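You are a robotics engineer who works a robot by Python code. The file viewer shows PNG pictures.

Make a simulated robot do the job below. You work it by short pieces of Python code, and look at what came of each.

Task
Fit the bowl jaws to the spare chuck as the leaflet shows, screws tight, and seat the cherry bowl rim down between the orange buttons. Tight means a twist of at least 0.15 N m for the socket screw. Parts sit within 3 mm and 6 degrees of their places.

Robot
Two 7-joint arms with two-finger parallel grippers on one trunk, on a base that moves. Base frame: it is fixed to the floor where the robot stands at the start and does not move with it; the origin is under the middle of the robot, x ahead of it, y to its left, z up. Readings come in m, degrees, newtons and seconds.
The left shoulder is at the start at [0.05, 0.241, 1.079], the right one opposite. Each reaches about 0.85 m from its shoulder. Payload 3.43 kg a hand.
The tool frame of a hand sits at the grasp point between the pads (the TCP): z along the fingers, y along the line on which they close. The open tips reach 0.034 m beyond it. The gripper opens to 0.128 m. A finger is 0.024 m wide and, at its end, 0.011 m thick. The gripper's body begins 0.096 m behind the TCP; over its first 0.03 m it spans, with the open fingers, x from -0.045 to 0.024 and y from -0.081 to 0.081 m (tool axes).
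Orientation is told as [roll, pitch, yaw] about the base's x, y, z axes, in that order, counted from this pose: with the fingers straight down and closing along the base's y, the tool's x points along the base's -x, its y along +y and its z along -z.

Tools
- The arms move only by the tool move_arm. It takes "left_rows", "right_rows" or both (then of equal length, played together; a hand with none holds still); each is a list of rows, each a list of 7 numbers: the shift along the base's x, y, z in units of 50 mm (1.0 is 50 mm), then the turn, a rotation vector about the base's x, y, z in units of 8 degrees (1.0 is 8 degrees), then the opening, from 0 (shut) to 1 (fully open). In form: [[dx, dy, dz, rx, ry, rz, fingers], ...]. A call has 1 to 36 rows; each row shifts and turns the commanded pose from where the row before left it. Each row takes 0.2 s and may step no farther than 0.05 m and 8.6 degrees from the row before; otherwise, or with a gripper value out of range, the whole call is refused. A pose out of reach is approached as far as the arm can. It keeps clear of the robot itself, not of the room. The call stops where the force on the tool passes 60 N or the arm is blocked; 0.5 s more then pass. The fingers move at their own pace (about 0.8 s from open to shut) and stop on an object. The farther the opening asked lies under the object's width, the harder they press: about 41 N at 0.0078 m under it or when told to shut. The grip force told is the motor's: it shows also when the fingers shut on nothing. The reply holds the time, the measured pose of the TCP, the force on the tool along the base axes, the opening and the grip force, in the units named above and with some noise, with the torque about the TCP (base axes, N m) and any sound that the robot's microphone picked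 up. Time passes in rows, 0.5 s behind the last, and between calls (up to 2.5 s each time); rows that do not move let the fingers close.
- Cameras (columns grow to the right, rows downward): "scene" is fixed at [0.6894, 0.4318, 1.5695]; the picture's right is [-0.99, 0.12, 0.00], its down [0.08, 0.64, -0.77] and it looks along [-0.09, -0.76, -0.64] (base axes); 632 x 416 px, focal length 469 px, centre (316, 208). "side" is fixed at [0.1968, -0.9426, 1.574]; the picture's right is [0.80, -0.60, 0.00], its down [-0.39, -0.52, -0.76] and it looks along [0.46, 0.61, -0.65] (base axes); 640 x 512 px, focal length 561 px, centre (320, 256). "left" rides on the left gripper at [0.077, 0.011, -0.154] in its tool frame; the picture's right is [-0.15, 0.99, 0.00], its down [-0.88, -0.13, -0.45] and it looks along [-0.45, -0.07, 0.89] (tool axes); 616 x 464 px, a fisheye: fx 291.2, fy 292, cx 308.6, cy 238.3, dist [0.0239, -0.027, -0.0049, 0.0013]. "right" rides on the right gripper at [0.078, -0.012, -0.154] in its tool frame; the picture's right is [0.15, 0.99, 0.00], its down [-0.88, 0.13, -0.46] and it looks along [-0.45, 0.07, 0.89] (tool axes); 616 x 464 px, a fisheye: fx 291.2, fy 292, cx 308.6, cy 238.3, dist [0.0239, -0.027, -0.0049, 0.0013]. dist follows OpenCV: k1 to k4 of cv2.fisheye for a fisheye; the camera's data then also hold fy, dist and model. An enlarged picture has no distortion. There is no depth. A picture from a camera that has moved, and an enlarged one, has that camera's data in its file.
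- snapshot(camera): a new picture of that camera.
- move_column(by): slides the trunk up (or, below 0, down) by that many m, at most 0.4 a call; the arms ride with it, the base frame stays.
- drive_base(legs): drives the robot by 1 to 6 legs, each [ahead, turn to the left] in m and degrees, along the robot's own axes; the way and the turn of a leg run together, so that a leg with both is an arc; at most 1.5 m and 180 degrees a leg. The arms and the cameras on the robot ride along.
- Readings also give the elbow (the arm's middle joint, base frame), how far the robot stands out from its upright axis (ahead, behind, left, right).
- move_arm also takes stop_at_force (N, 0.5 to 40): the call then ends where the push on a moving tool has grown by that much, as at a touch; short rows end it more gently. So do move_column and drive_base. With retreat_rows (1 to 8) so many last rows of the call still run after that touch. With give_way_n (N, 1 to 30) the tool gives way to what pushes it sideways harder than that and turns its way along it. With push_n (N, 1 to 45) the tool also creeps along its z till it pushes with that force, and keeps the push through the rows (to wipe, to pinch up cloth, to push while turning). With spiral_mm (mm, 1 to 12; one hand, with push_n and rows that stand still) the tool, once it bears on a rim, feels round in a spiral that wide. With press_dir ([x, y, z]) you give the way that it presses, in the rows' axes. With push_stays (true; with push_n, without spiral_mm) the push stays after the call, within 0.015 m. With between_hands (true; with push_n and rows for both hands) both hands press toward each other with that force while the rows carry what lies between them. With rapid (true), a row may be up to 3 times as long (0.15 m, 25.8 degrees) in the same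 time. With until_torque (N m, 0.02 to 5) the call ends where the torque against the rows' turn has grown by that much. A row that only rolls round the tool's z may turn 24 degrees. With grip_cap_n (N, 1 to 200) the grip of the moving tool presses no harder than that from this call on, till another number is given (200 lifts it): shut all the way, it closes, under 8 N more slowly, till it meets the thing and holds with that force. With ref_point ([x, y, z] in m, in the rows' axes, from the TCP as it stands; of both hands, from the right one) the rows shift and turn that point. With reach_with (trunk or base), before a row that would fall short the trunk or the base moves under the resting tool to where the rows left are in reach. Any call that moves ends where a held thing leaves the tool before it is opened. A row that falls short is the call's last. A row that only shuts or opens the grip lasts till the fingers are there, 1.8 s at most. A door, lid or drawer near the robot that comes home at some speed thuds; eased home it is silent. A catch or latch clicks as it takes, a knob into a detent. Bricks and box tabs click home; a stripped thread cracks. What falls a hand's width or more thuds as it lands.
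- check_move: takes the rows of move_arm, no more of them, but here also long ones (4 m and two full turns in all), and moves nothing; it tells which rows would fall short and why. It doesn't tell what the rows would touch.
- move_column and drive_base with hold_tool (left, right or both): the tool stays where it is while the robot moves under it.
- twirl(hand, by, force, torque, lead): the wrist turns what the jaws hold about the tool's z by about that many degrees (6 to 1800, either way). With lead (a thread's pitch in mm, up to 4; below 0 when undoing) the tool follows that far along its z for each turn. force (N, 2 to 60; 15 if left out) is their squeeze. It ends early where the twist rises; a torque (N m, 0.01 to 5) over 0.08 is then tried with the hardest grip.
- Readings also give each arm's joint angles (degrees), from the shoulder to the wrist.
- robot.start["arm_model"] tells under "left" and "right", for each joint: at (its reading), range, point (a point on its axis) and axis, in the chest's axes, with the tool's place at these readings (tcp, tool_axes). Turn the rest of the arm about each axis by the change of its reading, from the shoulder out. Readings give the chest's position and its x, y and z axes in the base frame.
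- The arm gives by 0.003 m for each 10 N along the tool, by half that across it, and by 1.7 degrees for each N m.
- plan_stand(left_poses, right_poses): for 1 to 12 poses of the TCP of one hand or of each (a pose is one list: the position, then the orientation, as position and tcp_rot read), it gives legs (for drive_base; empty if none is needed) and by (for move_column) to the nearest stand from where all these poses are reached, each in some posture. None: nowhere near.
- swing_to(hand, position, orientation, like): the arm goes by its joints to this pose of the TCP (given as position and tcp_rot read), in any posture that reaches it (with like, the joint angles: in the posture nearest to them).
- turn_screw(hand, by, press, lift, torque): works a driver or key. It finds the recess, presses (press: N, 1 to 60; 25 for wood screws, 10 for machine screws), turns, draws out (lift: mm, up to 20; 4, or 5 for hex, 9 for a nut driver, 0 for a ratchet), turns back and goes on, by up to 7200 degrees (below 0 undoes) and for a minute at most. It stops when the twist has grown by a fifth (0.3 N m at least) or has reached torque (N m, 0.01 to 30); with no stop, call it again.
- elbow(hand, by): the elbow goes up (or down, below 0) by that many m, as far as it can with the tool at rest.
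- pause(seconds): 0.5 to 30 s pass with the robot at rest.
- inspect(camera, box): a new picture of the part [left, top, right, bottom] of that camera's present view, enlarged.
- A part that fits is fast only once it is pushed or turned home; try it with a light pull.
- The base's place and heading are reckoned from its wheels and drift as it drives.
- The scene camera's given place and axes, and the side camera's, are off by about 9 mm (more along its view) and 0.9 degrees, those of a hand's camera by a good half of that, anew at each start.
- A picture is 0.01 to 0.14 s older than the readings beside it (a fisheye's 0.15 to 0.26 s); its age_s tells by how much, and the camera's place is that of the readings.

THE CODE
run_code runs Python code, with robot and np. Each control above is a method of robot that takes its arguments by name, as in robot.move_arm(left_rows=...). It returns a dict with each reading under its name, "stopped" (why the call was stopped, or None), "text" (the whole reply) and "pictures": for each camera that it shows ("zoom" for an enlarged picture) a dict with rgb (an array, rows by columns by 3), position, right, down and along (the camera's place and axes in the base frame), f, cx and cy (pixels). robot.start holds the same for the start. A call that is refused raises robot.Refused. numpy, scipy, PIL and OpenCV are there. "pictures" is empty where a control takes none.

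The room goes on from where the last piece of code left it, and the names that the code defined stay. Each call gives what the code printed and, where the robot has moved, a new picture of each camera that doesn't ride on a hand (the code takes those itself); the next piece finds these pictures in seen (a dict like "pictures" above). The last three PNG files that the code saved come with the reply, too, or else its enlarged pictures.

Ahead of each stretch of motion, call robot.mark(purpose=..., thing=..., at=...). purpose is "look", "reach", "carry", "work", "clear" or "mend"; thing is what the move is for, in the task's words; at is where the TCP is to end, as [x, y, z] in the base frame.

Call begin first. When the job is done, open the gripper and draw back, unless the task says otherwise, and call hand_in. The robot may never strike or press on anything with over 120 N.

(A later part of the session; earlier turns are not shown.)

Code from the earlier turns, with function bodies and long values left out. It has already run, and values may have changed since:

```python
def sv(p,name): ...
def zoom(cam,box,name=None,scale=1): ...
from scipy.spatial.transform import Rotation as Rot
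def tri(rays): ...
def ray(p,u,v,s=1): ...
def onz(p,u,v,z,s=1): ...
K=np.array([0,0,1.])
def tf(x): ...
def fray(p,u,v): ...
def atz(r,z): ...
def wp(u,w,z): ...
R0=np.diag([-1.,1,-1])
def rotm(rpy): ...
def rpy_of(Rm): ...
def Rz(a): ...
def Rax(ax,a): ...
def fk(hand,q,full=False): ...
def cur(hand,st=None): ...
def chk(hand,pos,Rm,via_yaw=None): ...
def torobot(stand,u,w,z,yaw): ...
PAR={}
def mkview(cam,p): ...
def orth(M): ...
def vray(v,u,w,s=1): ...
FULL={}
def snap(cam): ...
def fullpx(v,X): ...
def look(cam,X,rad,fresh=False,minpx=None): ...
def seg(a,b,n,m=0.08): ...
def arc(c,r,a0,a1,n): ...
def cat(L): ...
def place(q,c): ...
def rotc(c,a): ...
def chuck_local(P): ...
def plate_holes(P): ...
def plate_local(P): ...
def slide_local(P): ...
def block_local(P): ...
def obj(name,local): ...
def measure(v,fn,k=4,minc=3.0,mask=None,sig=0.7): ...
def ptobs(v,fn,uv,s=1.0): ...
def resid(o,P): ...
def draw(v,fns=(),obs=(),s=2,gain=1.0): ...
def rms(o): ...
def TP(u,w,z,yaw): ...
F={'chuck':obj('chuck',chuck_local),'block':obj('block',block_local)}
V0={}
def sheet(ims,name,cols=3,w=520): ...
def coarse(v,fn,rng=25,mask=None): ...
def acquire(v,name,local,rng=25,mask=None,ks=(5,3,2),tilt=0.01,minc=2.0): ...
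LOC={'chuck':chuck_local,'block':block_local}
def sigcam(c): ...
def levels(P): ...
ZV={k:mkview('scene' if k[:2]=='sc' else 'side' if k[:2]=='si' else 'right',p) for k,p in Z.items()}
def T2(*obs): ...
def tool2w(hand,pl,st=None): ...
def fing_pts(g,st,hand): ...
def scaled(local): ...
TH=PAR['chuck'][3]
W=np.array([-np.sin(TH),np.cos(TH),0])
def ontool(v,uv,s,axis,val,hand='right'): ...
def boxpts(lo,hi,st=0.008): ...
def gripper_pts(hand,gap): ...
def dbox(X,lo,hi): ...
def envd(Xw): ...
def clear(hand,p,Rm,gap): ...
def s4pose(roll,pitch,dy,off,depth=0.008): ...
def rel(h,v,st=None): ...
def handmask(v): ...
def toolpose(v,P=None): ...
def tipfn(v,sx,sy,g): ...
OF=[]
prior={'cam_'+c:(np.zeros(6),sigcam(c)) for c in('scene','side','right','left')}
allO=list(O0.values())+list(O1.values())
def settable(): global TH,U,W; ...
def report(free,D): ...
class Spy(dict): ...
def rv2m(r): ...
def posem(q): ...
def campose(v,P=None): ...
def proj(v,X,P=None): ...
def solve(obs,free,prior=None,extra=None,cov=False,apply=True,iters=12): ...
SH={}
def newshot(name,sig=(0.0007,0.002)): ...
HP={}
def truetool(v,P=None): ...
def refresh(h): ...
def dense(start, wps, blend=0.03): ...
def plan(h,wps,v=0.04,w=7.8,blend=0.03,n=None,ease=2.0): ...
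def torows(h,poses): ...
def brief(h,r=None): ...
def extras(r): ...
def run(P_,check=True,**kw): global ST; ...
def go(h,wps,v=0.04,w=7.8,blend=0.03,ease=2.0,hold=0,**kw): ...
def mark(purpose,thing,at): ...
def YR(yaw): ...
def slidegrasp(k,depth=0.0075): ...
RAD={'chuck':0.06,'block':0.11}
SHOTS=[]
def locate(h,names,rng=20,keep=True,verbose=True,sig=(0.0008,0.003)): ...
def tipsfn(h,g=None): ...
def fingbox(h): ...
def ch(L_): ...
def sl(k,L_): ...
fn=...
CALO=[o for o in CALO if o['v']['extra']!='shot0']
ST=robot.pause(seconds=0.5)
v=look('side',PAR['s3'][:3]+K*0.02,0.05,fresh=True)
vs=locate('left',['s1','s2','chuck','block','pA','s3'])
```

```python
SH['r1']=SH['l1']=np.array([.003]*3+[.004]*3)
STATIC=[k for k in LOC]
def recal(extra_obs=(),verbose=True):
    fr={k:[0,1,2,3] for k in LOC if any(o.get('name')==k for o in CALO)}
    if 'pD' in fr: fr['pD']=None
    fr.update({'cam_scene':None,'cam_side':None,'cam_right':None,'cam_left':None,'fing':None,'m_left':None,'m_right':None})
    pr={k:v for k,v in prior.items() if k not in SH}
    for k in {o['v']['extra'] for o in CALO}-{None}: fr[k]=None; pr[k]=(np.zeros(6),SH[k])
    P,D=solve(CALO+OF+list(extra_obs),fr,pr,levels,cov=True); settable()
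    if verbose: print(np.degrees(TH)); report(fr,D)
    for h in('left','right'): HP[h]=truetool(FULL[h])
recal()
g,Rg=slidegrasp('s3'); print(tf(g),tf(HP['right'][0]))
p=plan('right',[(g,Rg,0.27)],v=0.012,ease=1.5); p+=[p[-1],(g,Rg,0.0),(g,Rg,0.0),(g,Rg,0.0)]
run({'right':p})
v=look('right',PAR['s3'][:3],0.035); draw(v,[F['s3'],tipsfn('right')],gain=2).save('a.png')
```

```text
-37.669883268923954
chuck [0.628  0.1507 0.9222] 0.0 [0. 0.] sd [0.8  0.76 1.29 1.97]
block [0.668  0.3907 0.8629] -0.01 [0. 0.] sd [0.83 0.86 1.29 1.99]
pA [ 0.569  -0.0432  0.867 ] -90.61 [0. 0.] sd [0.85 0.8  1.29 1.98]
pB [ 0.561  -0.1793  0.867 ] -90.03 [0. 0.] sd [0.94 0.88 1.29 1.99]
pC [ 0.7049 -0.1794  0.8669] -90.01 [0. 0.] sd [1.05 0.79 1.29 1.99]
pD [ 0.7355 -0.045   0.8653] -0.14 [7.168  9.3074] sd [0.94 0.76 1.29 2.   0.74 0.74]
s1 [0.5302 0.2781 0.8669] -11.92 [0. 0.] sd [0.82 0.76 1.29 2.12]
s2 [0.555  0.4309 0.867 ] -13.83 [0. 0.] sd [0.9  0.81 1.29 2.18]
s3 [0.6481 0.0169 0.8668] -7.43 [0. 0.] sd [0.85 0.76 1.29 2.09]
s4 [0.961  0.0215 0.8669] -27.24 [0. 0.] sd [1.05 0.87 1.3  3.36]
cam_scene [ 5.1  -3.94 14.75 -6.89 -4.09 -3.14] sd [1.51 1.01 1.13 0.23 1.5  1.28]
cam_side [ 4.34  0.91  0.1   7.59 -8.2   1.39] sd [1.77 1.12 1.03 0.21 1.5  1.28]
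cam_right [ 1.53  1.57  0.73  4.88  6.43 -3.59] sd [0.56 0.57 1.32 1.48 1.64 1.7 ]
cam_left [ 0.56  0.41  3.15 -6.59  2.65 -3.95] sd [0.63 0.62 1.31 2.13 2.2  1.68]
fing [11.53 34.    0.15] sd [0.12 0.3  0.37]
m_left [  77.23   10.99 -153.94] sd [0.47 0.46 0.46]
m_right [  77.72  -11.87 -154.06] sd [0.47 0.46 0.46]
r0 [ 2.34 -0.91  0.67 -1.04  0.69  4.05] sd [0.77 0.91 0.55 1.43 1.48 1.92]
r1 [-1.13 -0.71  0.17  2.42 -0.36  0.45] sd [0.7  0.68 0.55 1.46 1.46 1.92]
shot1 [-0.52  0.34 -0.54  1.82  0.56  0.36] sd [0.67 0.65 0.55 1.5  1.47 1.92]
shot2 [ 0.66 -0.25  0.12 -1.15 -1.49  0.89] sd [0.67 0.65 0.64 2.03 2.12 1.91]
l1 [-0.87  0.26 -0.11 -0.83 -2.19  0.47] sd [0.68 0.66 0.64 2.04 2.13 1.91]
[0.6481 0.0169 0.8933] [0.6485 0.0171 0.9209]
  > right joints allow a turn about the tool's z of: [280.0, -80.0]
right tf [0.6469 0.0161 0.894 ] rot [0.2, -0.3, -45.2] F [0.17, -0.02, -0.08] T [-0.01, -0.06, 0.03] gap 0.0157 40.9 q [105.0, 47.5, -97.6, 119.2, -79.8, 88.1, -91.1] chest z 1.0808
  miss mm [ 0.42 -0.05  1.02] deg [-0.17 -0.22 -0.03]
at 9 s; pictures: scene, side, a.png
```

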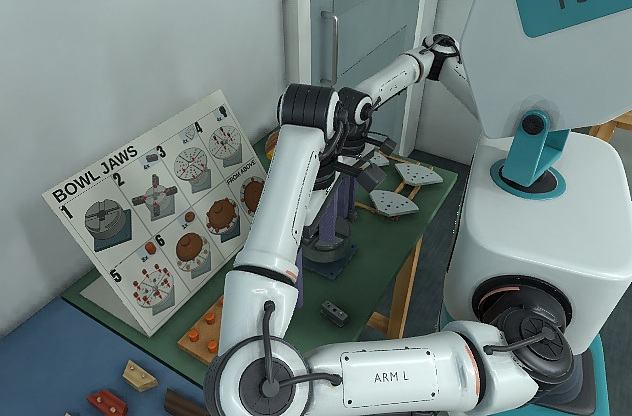

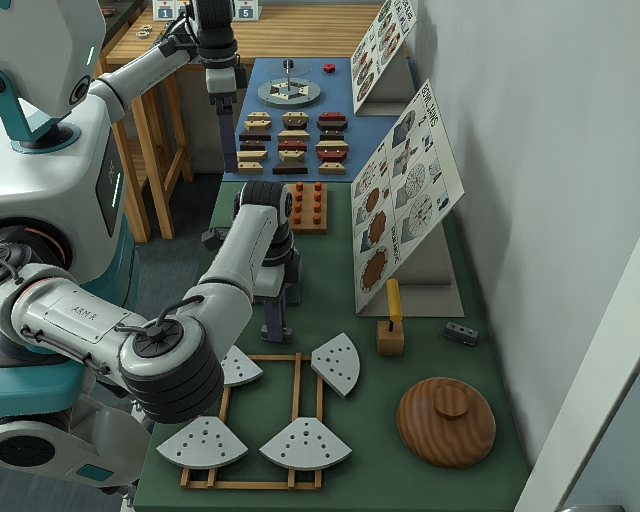

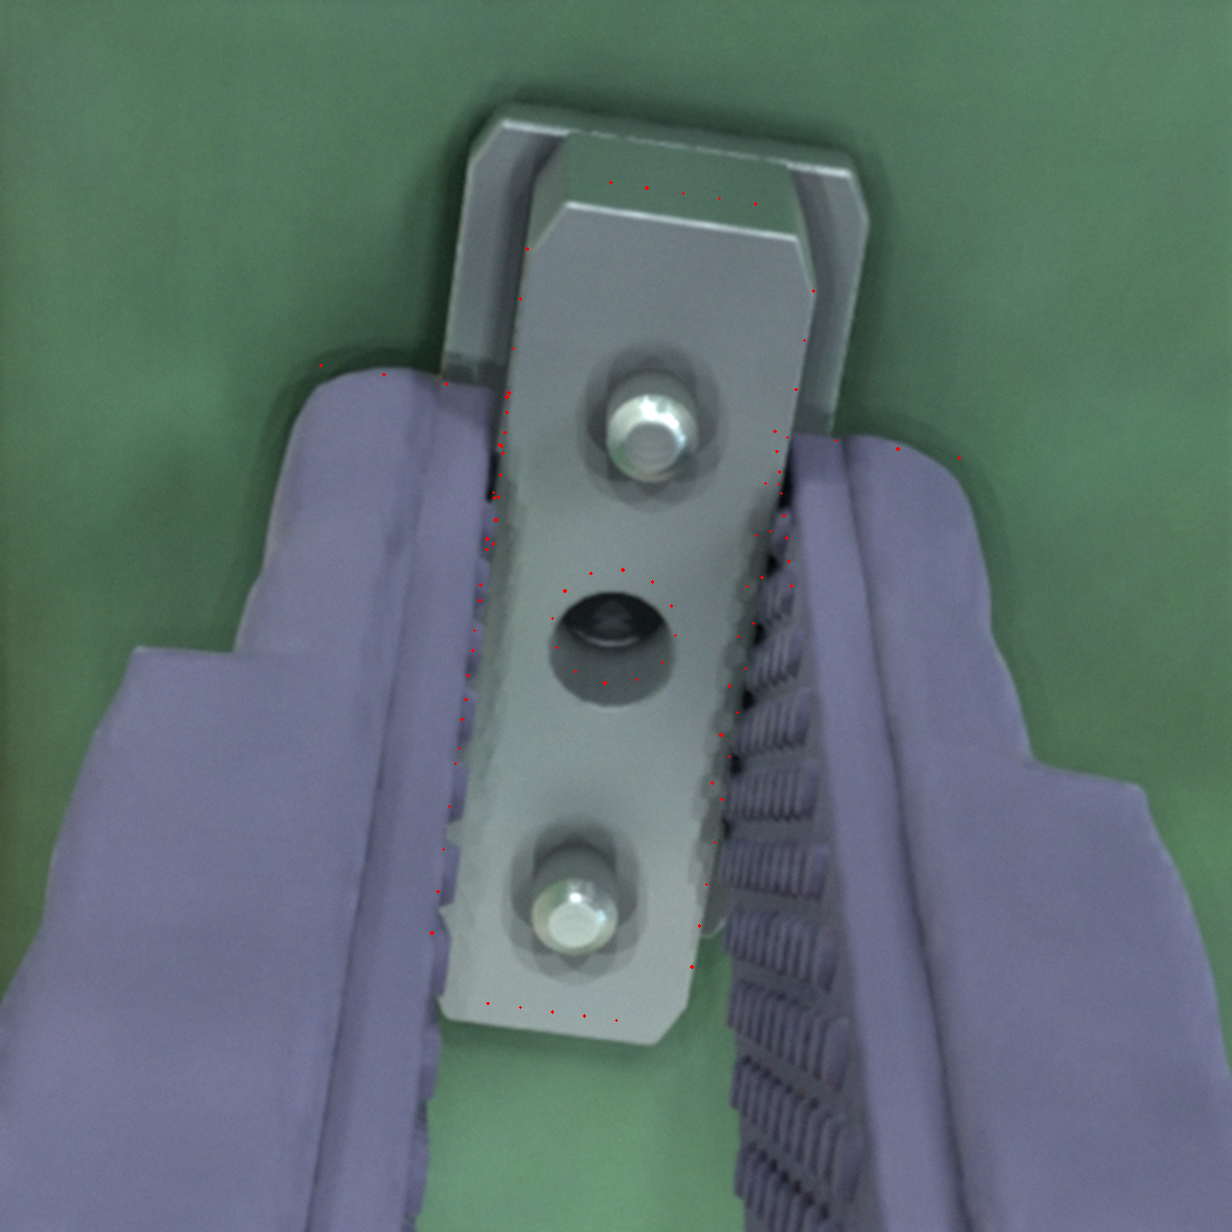

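```python
IH={}
def q2T(q): return posem(q)
def T2q(t,Rm):
    z=Rm[:,2]; ax=np.cross(K,z); s=np.linalg.norm(ax); rv=ax/s*np.arctan2(s,z[2]) if s>1e-9 else np.zeros(3)
    Y=rv2m(rv).T@Rm; return np.r_[t,np.arctan2(Y[1,0],Y[0,0]),rv[:2]]
def setih(h,q): p,Rm=HP[h]; t,Q=posem(q); IH[h]=((t-p)@Rm,Rm.T@Q)
def heldq(h): p,Rm=HP[h]; return T2q(p+Rm@IH[h][0],Rm@IH[h][1])
def ihstr(h): return 'inhand %s rot %s'%(np.round(IH[h][0]*1000,2),np.round(Rot.from_matrix(R0@IH[h][1]).as_euler('xyz',degrees=True),2))
def fitheld(h,local,rad,sig,q0=None,rng=12,update=True,mask=None):
    PAR['held']=heldq(h) if q0 is None else q0.copy(); q0=PAR['held'].copy()
    v=look(h,q0[:3],rad); v['extra']=SHOTS[-1]['name']
    hm=handmask(v); mk=hm if mask is None else (lambda X,p:hm(X,p)&mask(X,p))
    o=acquire(v,'held',local,rng=rng,mask=mk); o['s']=0.7; PAR['held']=o['own'].copy()
    P,D=solve([o],{'held':None},{'held':(q0,np.array(sig))},cov=True)
    print('held',o['ownrms'],rms(o),'move mm',np.round(tf(PAR['held'][:3]-q0[:3])*1000,2),'deg',np.round(np.degrees(PAR['held'][3:]-q0[3:]),2),'sd',np.round(D['held']*1000,2))
    if update: setih(h,PAR['held']); print(ihstr(h))
    return v,o
def toolfor(h,t,Q):
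    Rm=Q@IH[h][1].T; return t-Rm@IH[h][0],Rm
def slotpose(ang,r,dz,yaw):
    # ang: slot direction (deg from table +u), r: radius of the slide's middle, dz: over the floor; yaw: slide's yaw in the table frame
    d=Rz(np.degrees(TH)+ang)[:,0]
    return PAR['chuck'][:3]+d*r+K*(0.0097+dz),Rz(np.degrees(TH)+yaw)
vs=locate('right',['chuck','pA'],keep=False)
v,o=fitheld('right',slide_local,0.035,[.002,.002,.0001,.03,.001,.001],q0=PAR['s3'])
hv=toolfor('right',*slotpose(-90,0.026+0.054,0.004,-90))
p0,Rg=HP['right']
mark('carry','jaw slide',toolfor('right',*slotpose(-90,0.04,0,-90))[0])
mid=hv[0]-W*0.03+K*0.008
go('right',[(p0+K*0.035,Rg,0),(mid,Rz(20)@hv[1],0),(hv[0],hv[1],0)],v=0.03,hold=2)
vs=locate('right',['chuck','block','s1'],keep=True)
v,o=fitheld('right',slide_local,0.035,[.001,.001,.0003,.03,.005,.005])
draw(v,[obj('held',slide_local),F['chuck']],gain=2).save('a.png')
print('held',tf(PAR['held'][:3]-PAR['chuck'][:3])*1000,np.degrees(PAR['held'][3]-TH),np.degrees(PAR['held'][4:]))
```

```text
shot3 corr [-0.58  0.77 -0.63  2.99 -1.43  0.44] sd [0.14 0.17 0.04 0.91 0.73 0.32] {'chuck': ((160, 0.32), 0.34), 'pA': ((169, 0.41), 0.46)} 
  tool [0.6475 0.0177 0.8936] [ 0.2146 -0.214  -7.4316] reading-tool [-0.56 -1.57  0.36]
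held (39, 0.28) (39, 0.52) move mm [ 0.12  0.76 -0.05] deg [0.18 0.03 0.03] sd [0.04 0.03 0.09 1.45 0.97 0.97]
inhand [-0.63  0.01 26.88] rot [-0.21  0.26  0.18]
  > right joints allow a turn about the tool's z of: [200.0, -170.0]
right tf [0.6295 0.0696 0.9617] rot [0.2, 0.0, -128.0] F [0.16, 0.17, -1.0] T [0.0, 0.01, 0.0] gap 0.0157 40.9 q [118.7, 36.3, -100.1, 113.6, -66.2, 87.8, -4.5] chest z 1.0797
  miss mm [ 3.02 -1.6  -0.22] deg [ 0.22 -0.18 -0.08]
Traceback (most recent call last):
  File "code30", line 32, in <module>
    vs=locate('right',['chuck','block','s1'],keep=True)
  File "code26", line 9, in locate
    v=look(h,PAR[k][:3],RAD[k]); v['extra']=nm; vs[k]=v
  File "code14", line 42, in look
    return mkview(cam,robot.inspect(camera=cam,box=[int(round(b)) for b in box])['pictures']['zoom'])
                      ~~~~~~~~~~~~~^^^^^^^^^^^^^^^^^^^^^^^^^^^^^^^^^^^^^^^^^^^^^
Refused: -6 is not a number from 0 to 464
at 13 s; pictures: scene, side, 181_zoom.png, 183_zoom.png, 188_zoom.png
```

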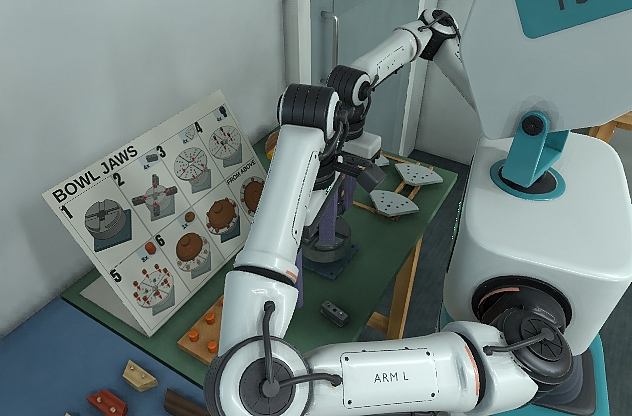

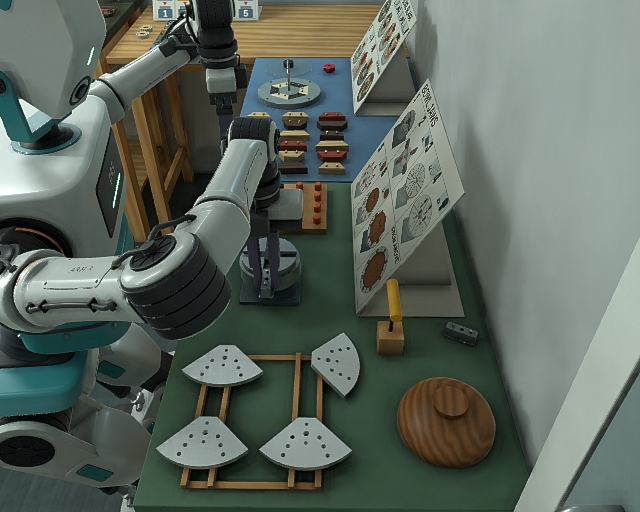

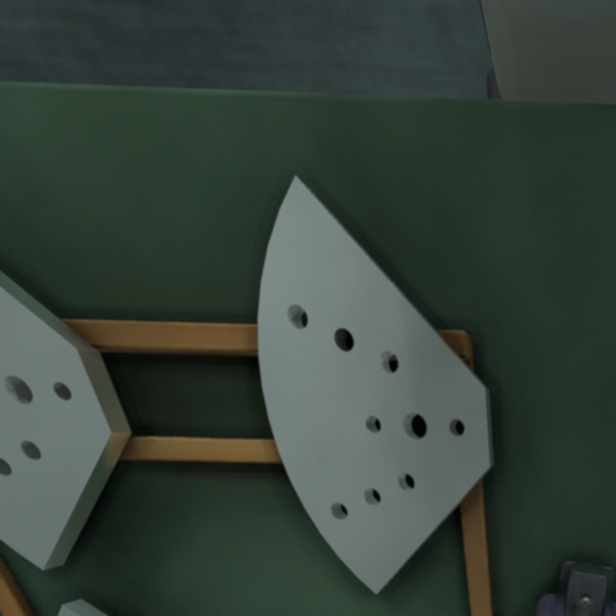

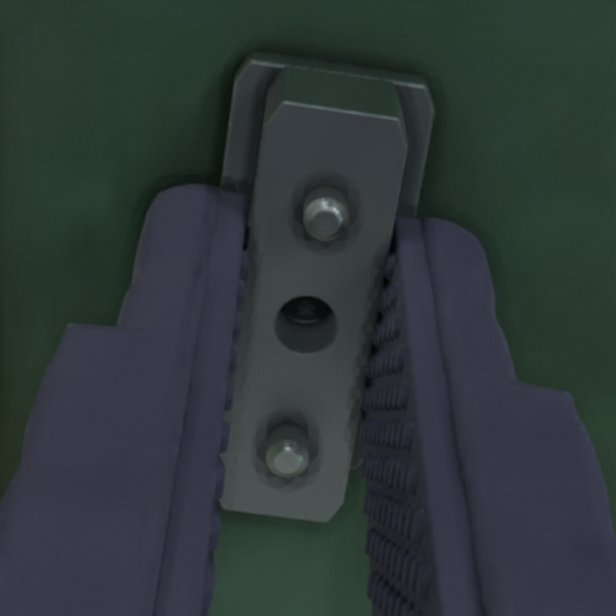

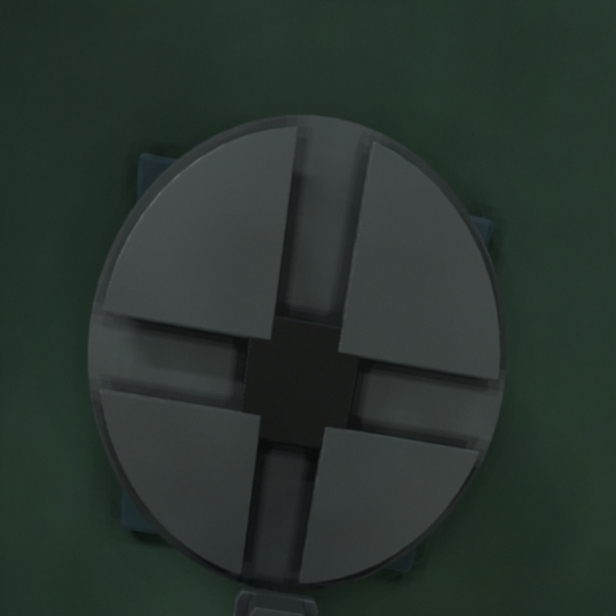

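```python
def visible(h,k):
    v=FULL[h]; pos,Rm=campose(v); Y=(PAR[k][:3]-pos)@Rm
    if Y[2]<0.05: return False
    a,b=Y[0]/Y[2],Y[1]/Y[2]; c=fullpx(v,PAR[k][:3])[0]
    return 55<c[0]<560 and c[1]>35 and b<0.25+(0.13 if h=='right' else -0.13)*a and np.hypot(a,b)<1.3
_locate=locate
def locate(h,names,**kw):
    snap(h); return _locate(h,[k for k in names if visible(h,k)],**kw)
vs=locate('right',['chuck','pA','pD','pB','pC','s1'],keep=True)
v,o=fitheld('right',slide_local,0.035,[.001,.001,.0003,.03,.005,.005])
draw(v,[obj('held',slide_local),F['chuck']],gain=2.5).save('a.png')
def showheld():
    q=PAR['held']; print('held rel chuck',tf(q[:3]-PAR['chuck'][:3])*1000,'yaw',np.degrees(q[3]-TH),'tilt(u,w)',np.degrees(tf(np.r_[q[4:],0])[:2]))
showheld()
v=look('side',PAR['held'][:3],0.05,fresh=True); draw(v,[obj('held',slide_local),F['chuck']],gain=2).save('b.png')
```

```text
shot4 corr [0.95 0.26 0.43 4.7  1.16 1.45] sd [0.07 0.07 0.07 0.28 0.27 0.11] {'chuck': ((160, 0.57), 0.64), 'pA': ((85, 0.2), 0.24), 'pD': ((131, 0.17), 0.23)} 
  tool [0.6311 0.0711 0.9627] [  0.0051   0.2026 -90.1788] reading-tool [-1.58 -1.52 -1.01]
held (31, 0.34) (31, 0.29) move mm [-0.02  0.09  0.15] deg [-0.04  0.26 -0.25] sd [0.05 0.08 0.22 1.6  3.9  4.25]
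inhand [-0.54 -0.01 26.73] rot [-0.17  0.61  0.14]
held rel chuck [  3.0185 -80.031   13.7859] yaw -90.0351835626684 tilt(u,w) [0.817 0.168]
at 13 s; pictures: a.png, b.png
```

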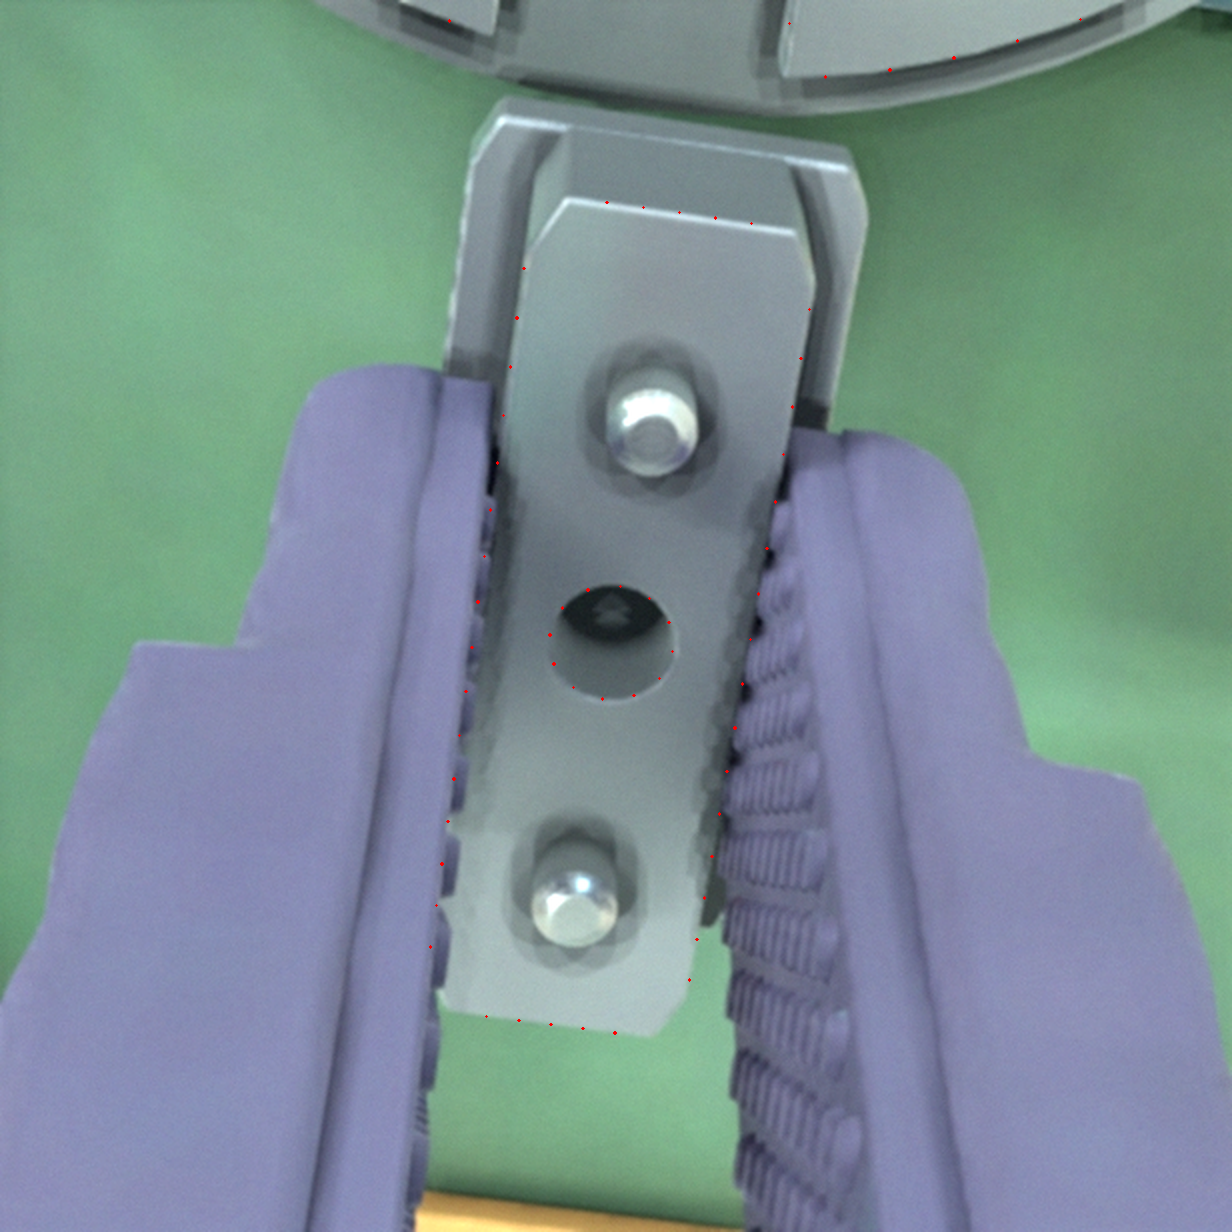

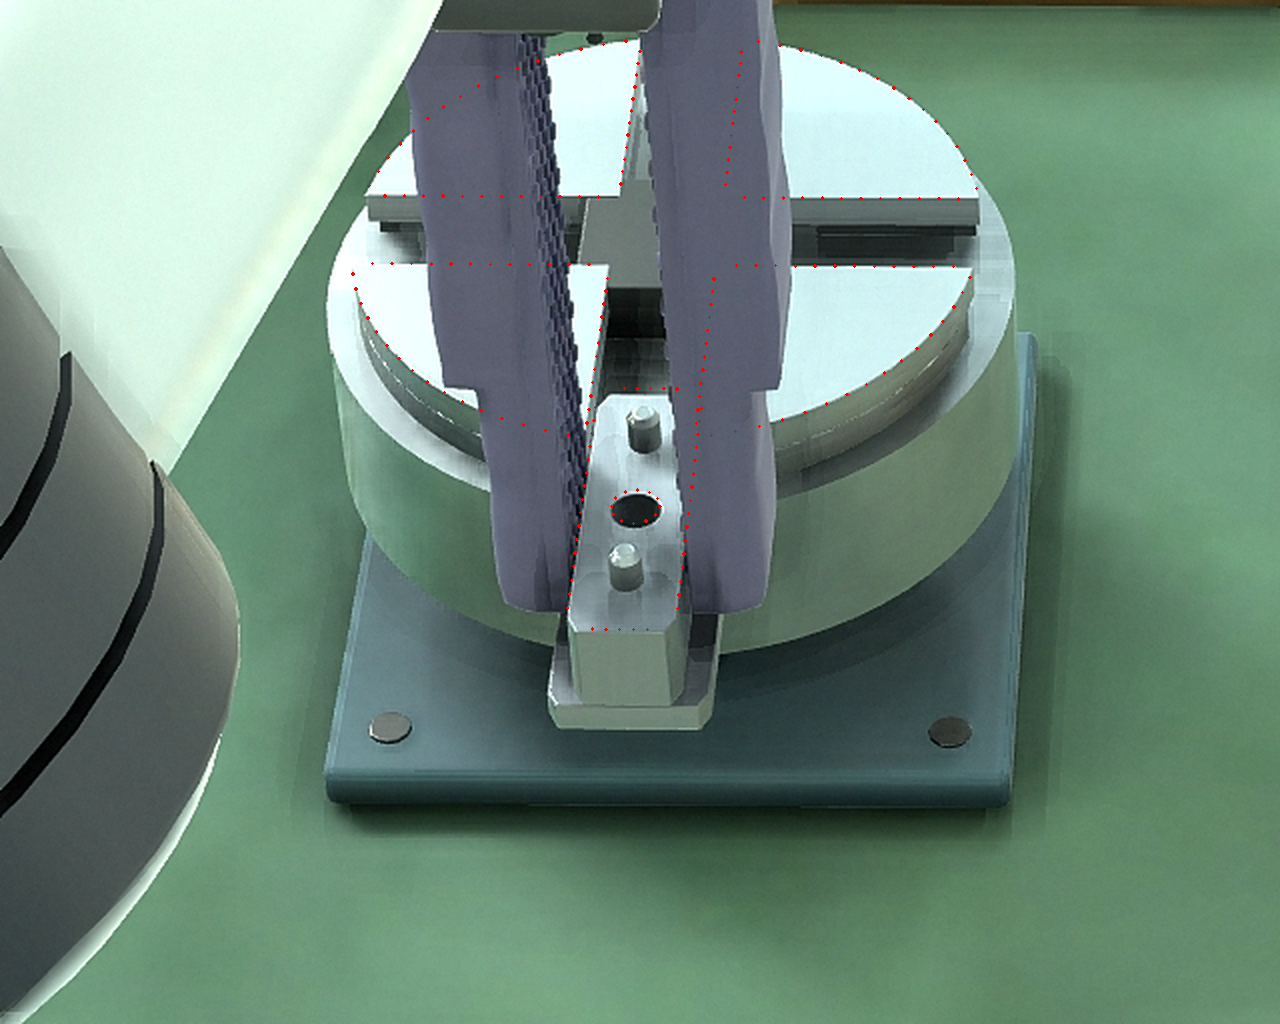

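```python
IH['right']=(np.array([-0.00058,0,0.02688]),R0@Rot.from_euler('xyz',[-0.2,0.26,0.15],degrees=True).as_matrix())
t=toolfor('right',*slotpose(-90,0.0778,0.0003,-90))
go('right',[(t[0]+K*0.002,t[1],0),(t[0],t[1],0)],v=0.002,blend=0.002,ease=1.5,hold=3)
vs=locate('right',['chuck','pA','pD','pB','pC','s1'],keep=True)
v,o=fitheld('right',slide_local,0.035,[.001,.001,.0002,.03,.001,.001]); showheld()
draw(v,[obj('held',slide_local),F['chuck']],gain=2.5).save('a.png')
```

```text
> right joints allow a turn about the tool's z of: [200.0, -170.0]
right tf [0.6252 0.0719 0.9589] rot [0.4, -0.5, -127.9] F [-0.01, 0.05, -1.29] T [-0.01, -0.01, 0.0] gap 0.0157 41.0 q [118.6, 35.6, -100.2, 114.4, -66.6, 87.4, -3.2] chest z 1.0797
  miss mm [-1.92 -1.71 -1.93] deg [-0.25 -0.01 -0.07]
shot5 corr [ 1.3   0.93  1.55  1.03 -1.17  1.46] sd [0.07 0.06 0.07 0.28 0.28 0.12] {'chuck': ((160, 0.59), 0.64), 'pA': ((79, 0.13), 0.15), 'pD': ((136, 0.17), 0.25)} 
  tool [0.6266 0.0737 0.9586] [  0.3791  -0.362  -90.1411] reading-tool [-1.49 -1.73  0.33]
held (31, 0.3) (31, 0.48) move mm [ 0.   -0.07 -0.1 ] deg [-0.1   0.02 -0.02] sd [0.04 0.06 0.14 1.61 0.98 0.98]
inhand [-0.65  0.   26.98] rot [-0.2   0.29  0.05]
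held rel chuck [ -1.2153 -77.8509   9.4059] yaw -90.09195120761164 tilt(u,w) [-0.0706 -0.1796]
at 14 s; pictures: scene, side, a.png
```

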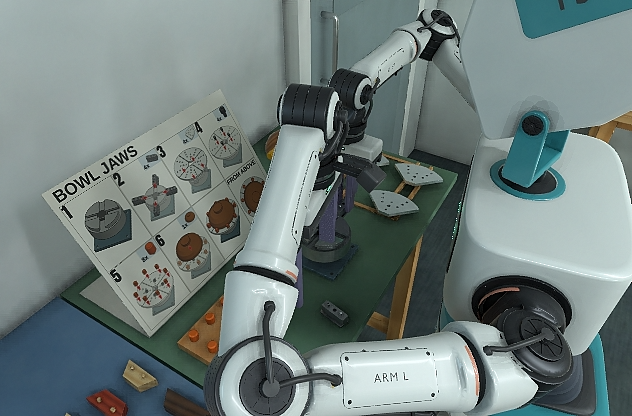

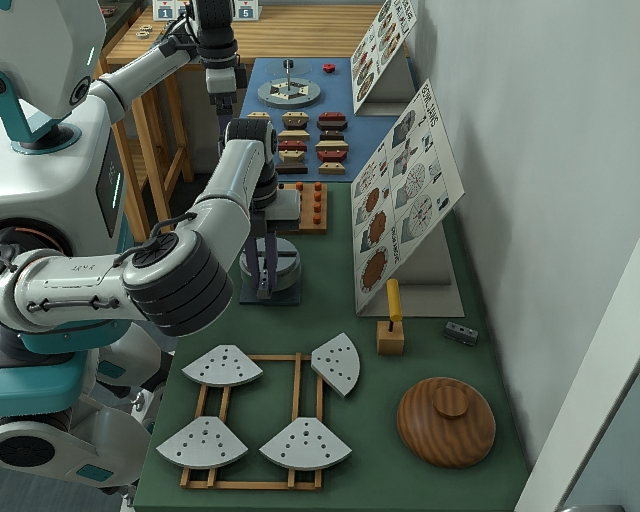

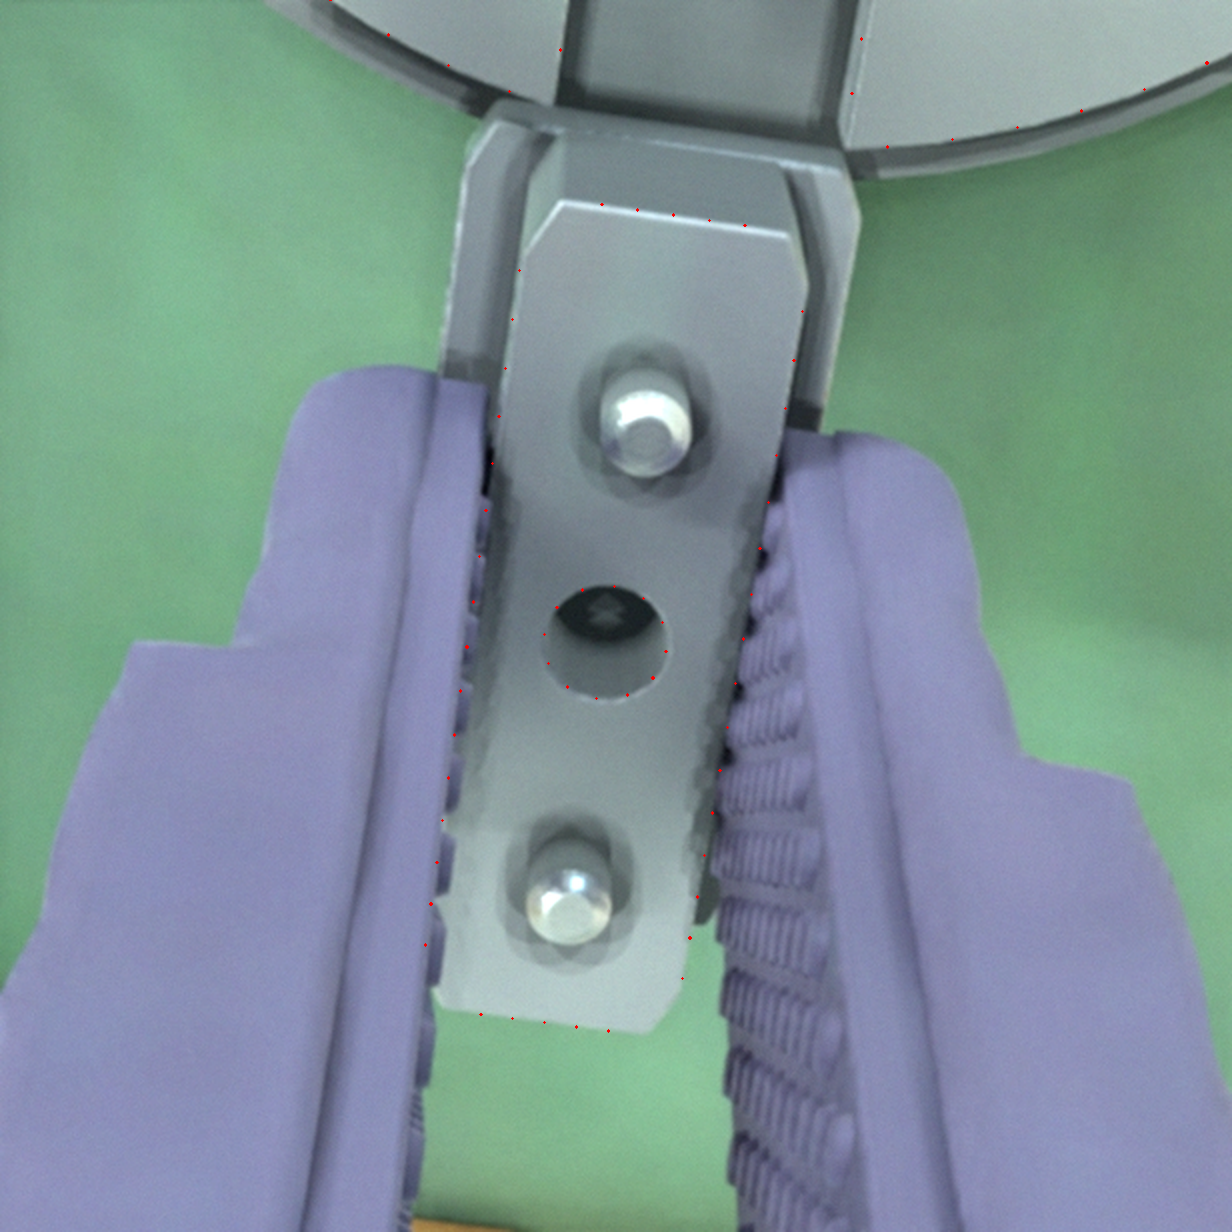

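```python
ST=robot.pause(seconds=0.8); brief('right')
vs=locate('right',['chuck','pA','pD'],keep=False)
v,o=fitheld('right',slide_local,0.035,[.001,.001,.0002,.03,.001,.001]); showheld()
```

```text
right tf [0.6252 0.0719 0.959 ] rot [0.4, -0.5, -127.9] F [-0.02, -0.21, -1.2] T [-0.01, -0.01, 0.02] gap 0.0157 40.8 q [118.7, 35.6, -100.2, 114.4, -66.6, 87.4, -3.2] chest z 1.0797
shot6 corr [ 1.34  0.83  1.68  1.28 -1.35  1.19] sd [0.07 0.06 0.07 0.28 0.28 0.12] {'chuck': ((160, 0.58), 0.58), 'pA': ((79, 0.15), 0.17), 'pD': ((136, 0.17), 0.25)} 
  tool [0.6267 0.0737 0.9587] [  0.3885  -0.3431 -90.1584] reading-tool [-1.59 -1.72  0.32]
held (33, 0.34) (33, 0.4) move mm [ 0.01 -0.01 -0.07] deg [ 0.06  0.02 -0.02] sd [0.04 0.06 0.14 1.59 0.98 0.98]
inhand [-0.66  0.01 27.05] rot [-0.2   0.32  0.11]
held rel chuck [ -1.109  -77.8604   9.4456] yaw -90.04492685605425 tilt(u,w) [-0.0228 -0.1908]
at 15 s; pictures: scene, side, 220_zoom.png, 222_zoom.png, 224_zoom.png
```

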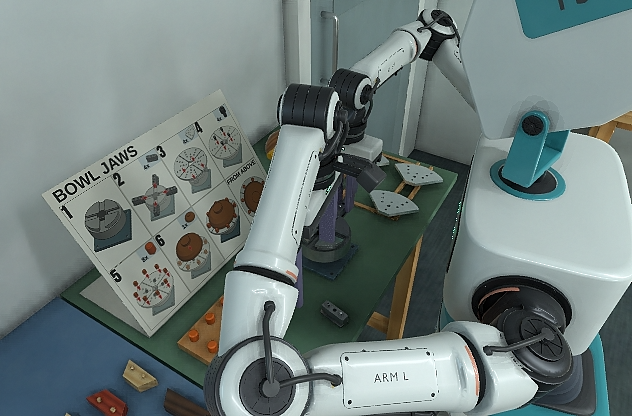

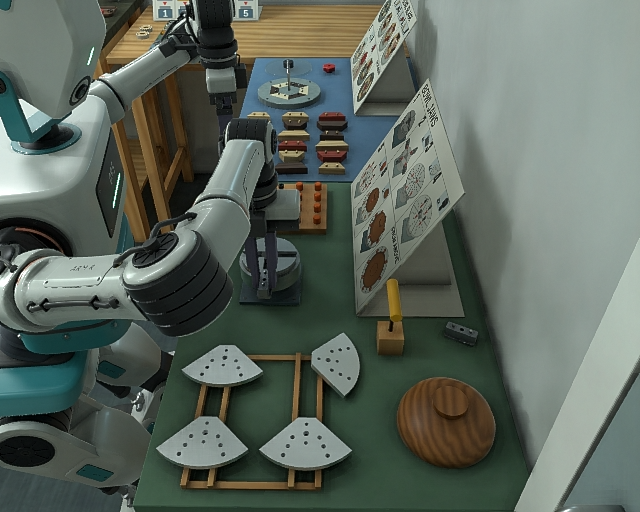

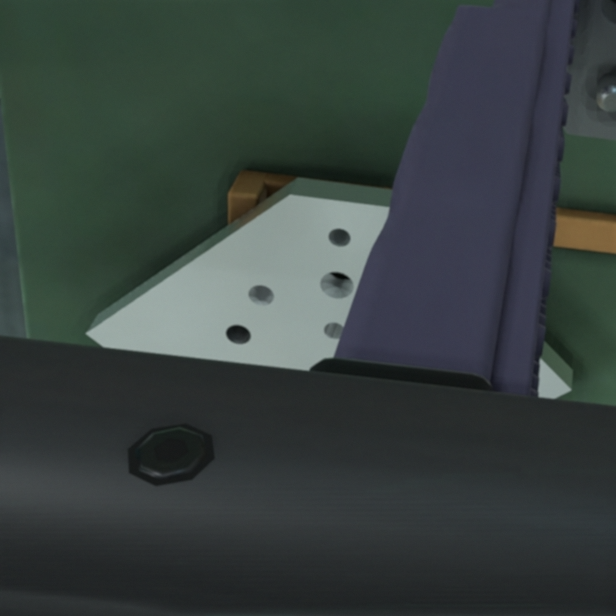

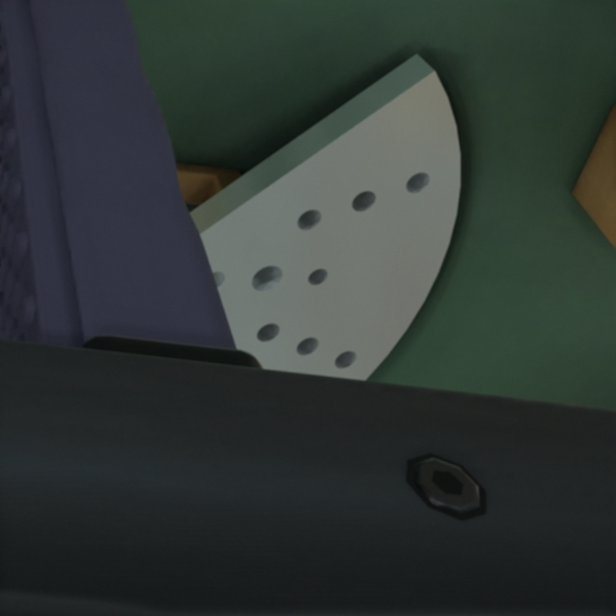

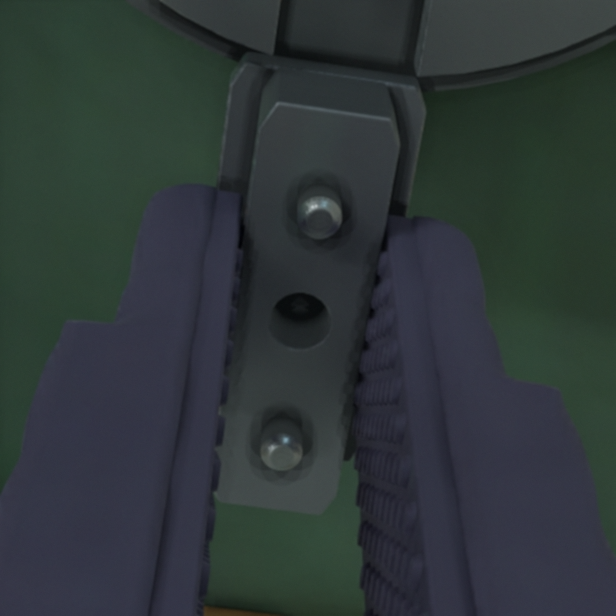

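```python
def insert(h,ang,yaw,r0,dz=-0.0006,rend=0.039,force=10):
    rs=[r0-0.0003,r0-0.001,r0-0.0022,r0-0.0037,r0-0.0055,r0-0.008]
    r=rs[-1]
    while r>0.049: r-=0.004; rs.append(r)
    while r>rend+0.0005: r-=0.002 if r>0.0435 else 0.001; rs.append(r)
    poses=[toolfor(h,*slotpose(ang,r,dz,yaw))+(0,) for r in rs]
    mark('work','jaw slide',toolfor(h,*slotpose(ang,0.04,dz,yaw))[0])
    return run({h:poses+[poses[-1]]*2},stop_at_force=force)
insert('right',-90,-90,0.0778)
vs=locate('right',['chuck','pA','pD','s1'],keep=False)
v,o=fitheld('right',slide_local,0.035,[.001,.001,.0002,.03,.002,.002]); showheld()
draw(v,[obj('held',slide_local),F['chuck']],gain=2.5).save('a.png')
```

```text
> right joints allow a turn about the tool's z of: [200.0, -170.0]
  > stopped in row 11 (right hand): the force on the tool changed by as much as was asked; the commanded pose now lies on the row's line, as far along as the tool got
right tf [0.6265 0.0893 0.9589] rot [0.3, -0.9, -127.9] F [-3.3, -3.7, -1.9] T [-0.09, 0.1, 0.0] gap 0.0157 40.8 q [117.9, 31.9, -99.7, 111.8, -66.5, 87.6, -2.2] chest z 1.0797
shot7 corr [ 2.24  1.87  0.63 -1.78  2.04  0.62] sd [0.07 0.06 0.08 0.3  0.3  0.14] {'chuck': ((139, 0.32), 0.31), 'pA': ((48, 0.14), 0.25), 'pD': ((89, 0.15), 0.21)} 
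  tool [0.6277 0.091  0.9586] [  0.3164  -1.0102 -90.0932] reading-tool [-1.17 -1.67  0.27]
held (31, 0.21) (31, 0.36) move mm [0.   0.02 0.05] deg [-0.01  0.05 -0.05] sd [0.04 0.06 0.15 1.6  1.83 1.89]
inhand [-0.64  0.01 27.  ] rot [-0.19  0.39  0.1 ]
held rel chuck [ -0.1809 -60.8509   9.4562] yaw -89.9869272581601 tilt(u,w) [-0.6186 -0.1244]
at 18 s; pictures: scene, side, a.png
```

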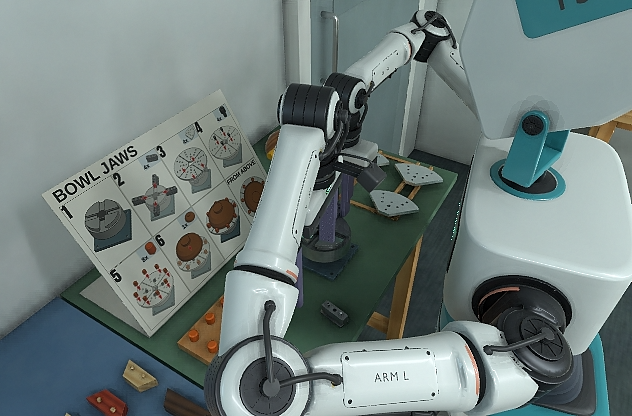

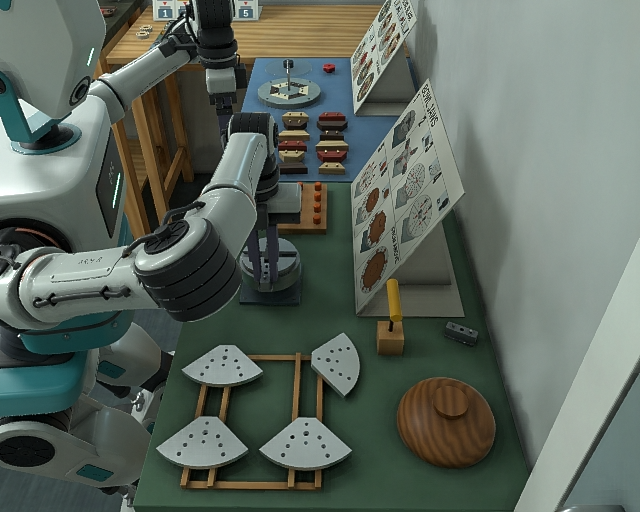

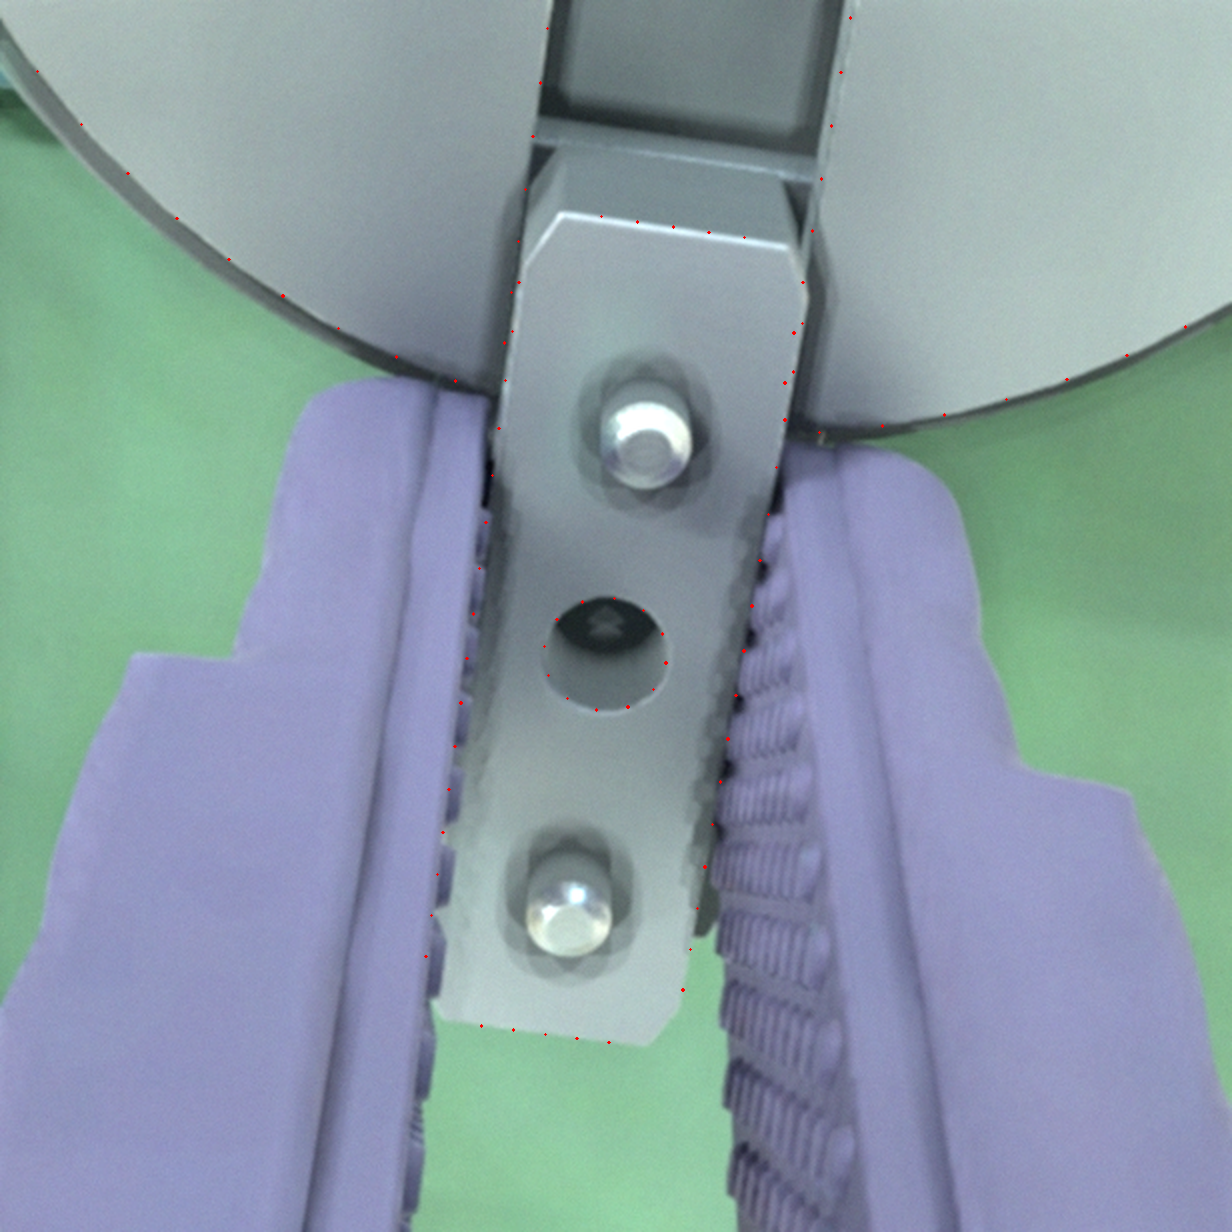

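```python
Fs=[];Ts=[]
for i in range(3):
    ST=robot.pause(seconds=0.5); Fs.append(ST['right_mean force']); Ts.append(ST['right_torque'])
print(tf(np.mean(Fs,0)),tf(np.mean(Ts,0)),Ts)
v=look('side',PAR['held'][:3],0.05,fresh=True); draw(v,[fingbox('right')],gain=2,s=4).crop((800,600,1800,1500)).save('a.png')
v=look('scene',PAR['held'][:3],0.05,fresh=True); draw(v,[fingbox('right')],gain=2).save('b.png')
v=look('left',PAR['held'][:3],0.03); v['extra']='shot2'; draw(v,[fingbox('right')],gain=2).save('c.png')
```

```text
[-0.4178 -3.5989 -2.0633] [-0.1218  0.0323  0.0333] [[-0.06, 0.09, 0.06], [-0.09, 0.08, 0.04], [-0.08, 0.13, 0.0]]
at 19 s; pictures: scene, side, a.png, b.png, c.png
```

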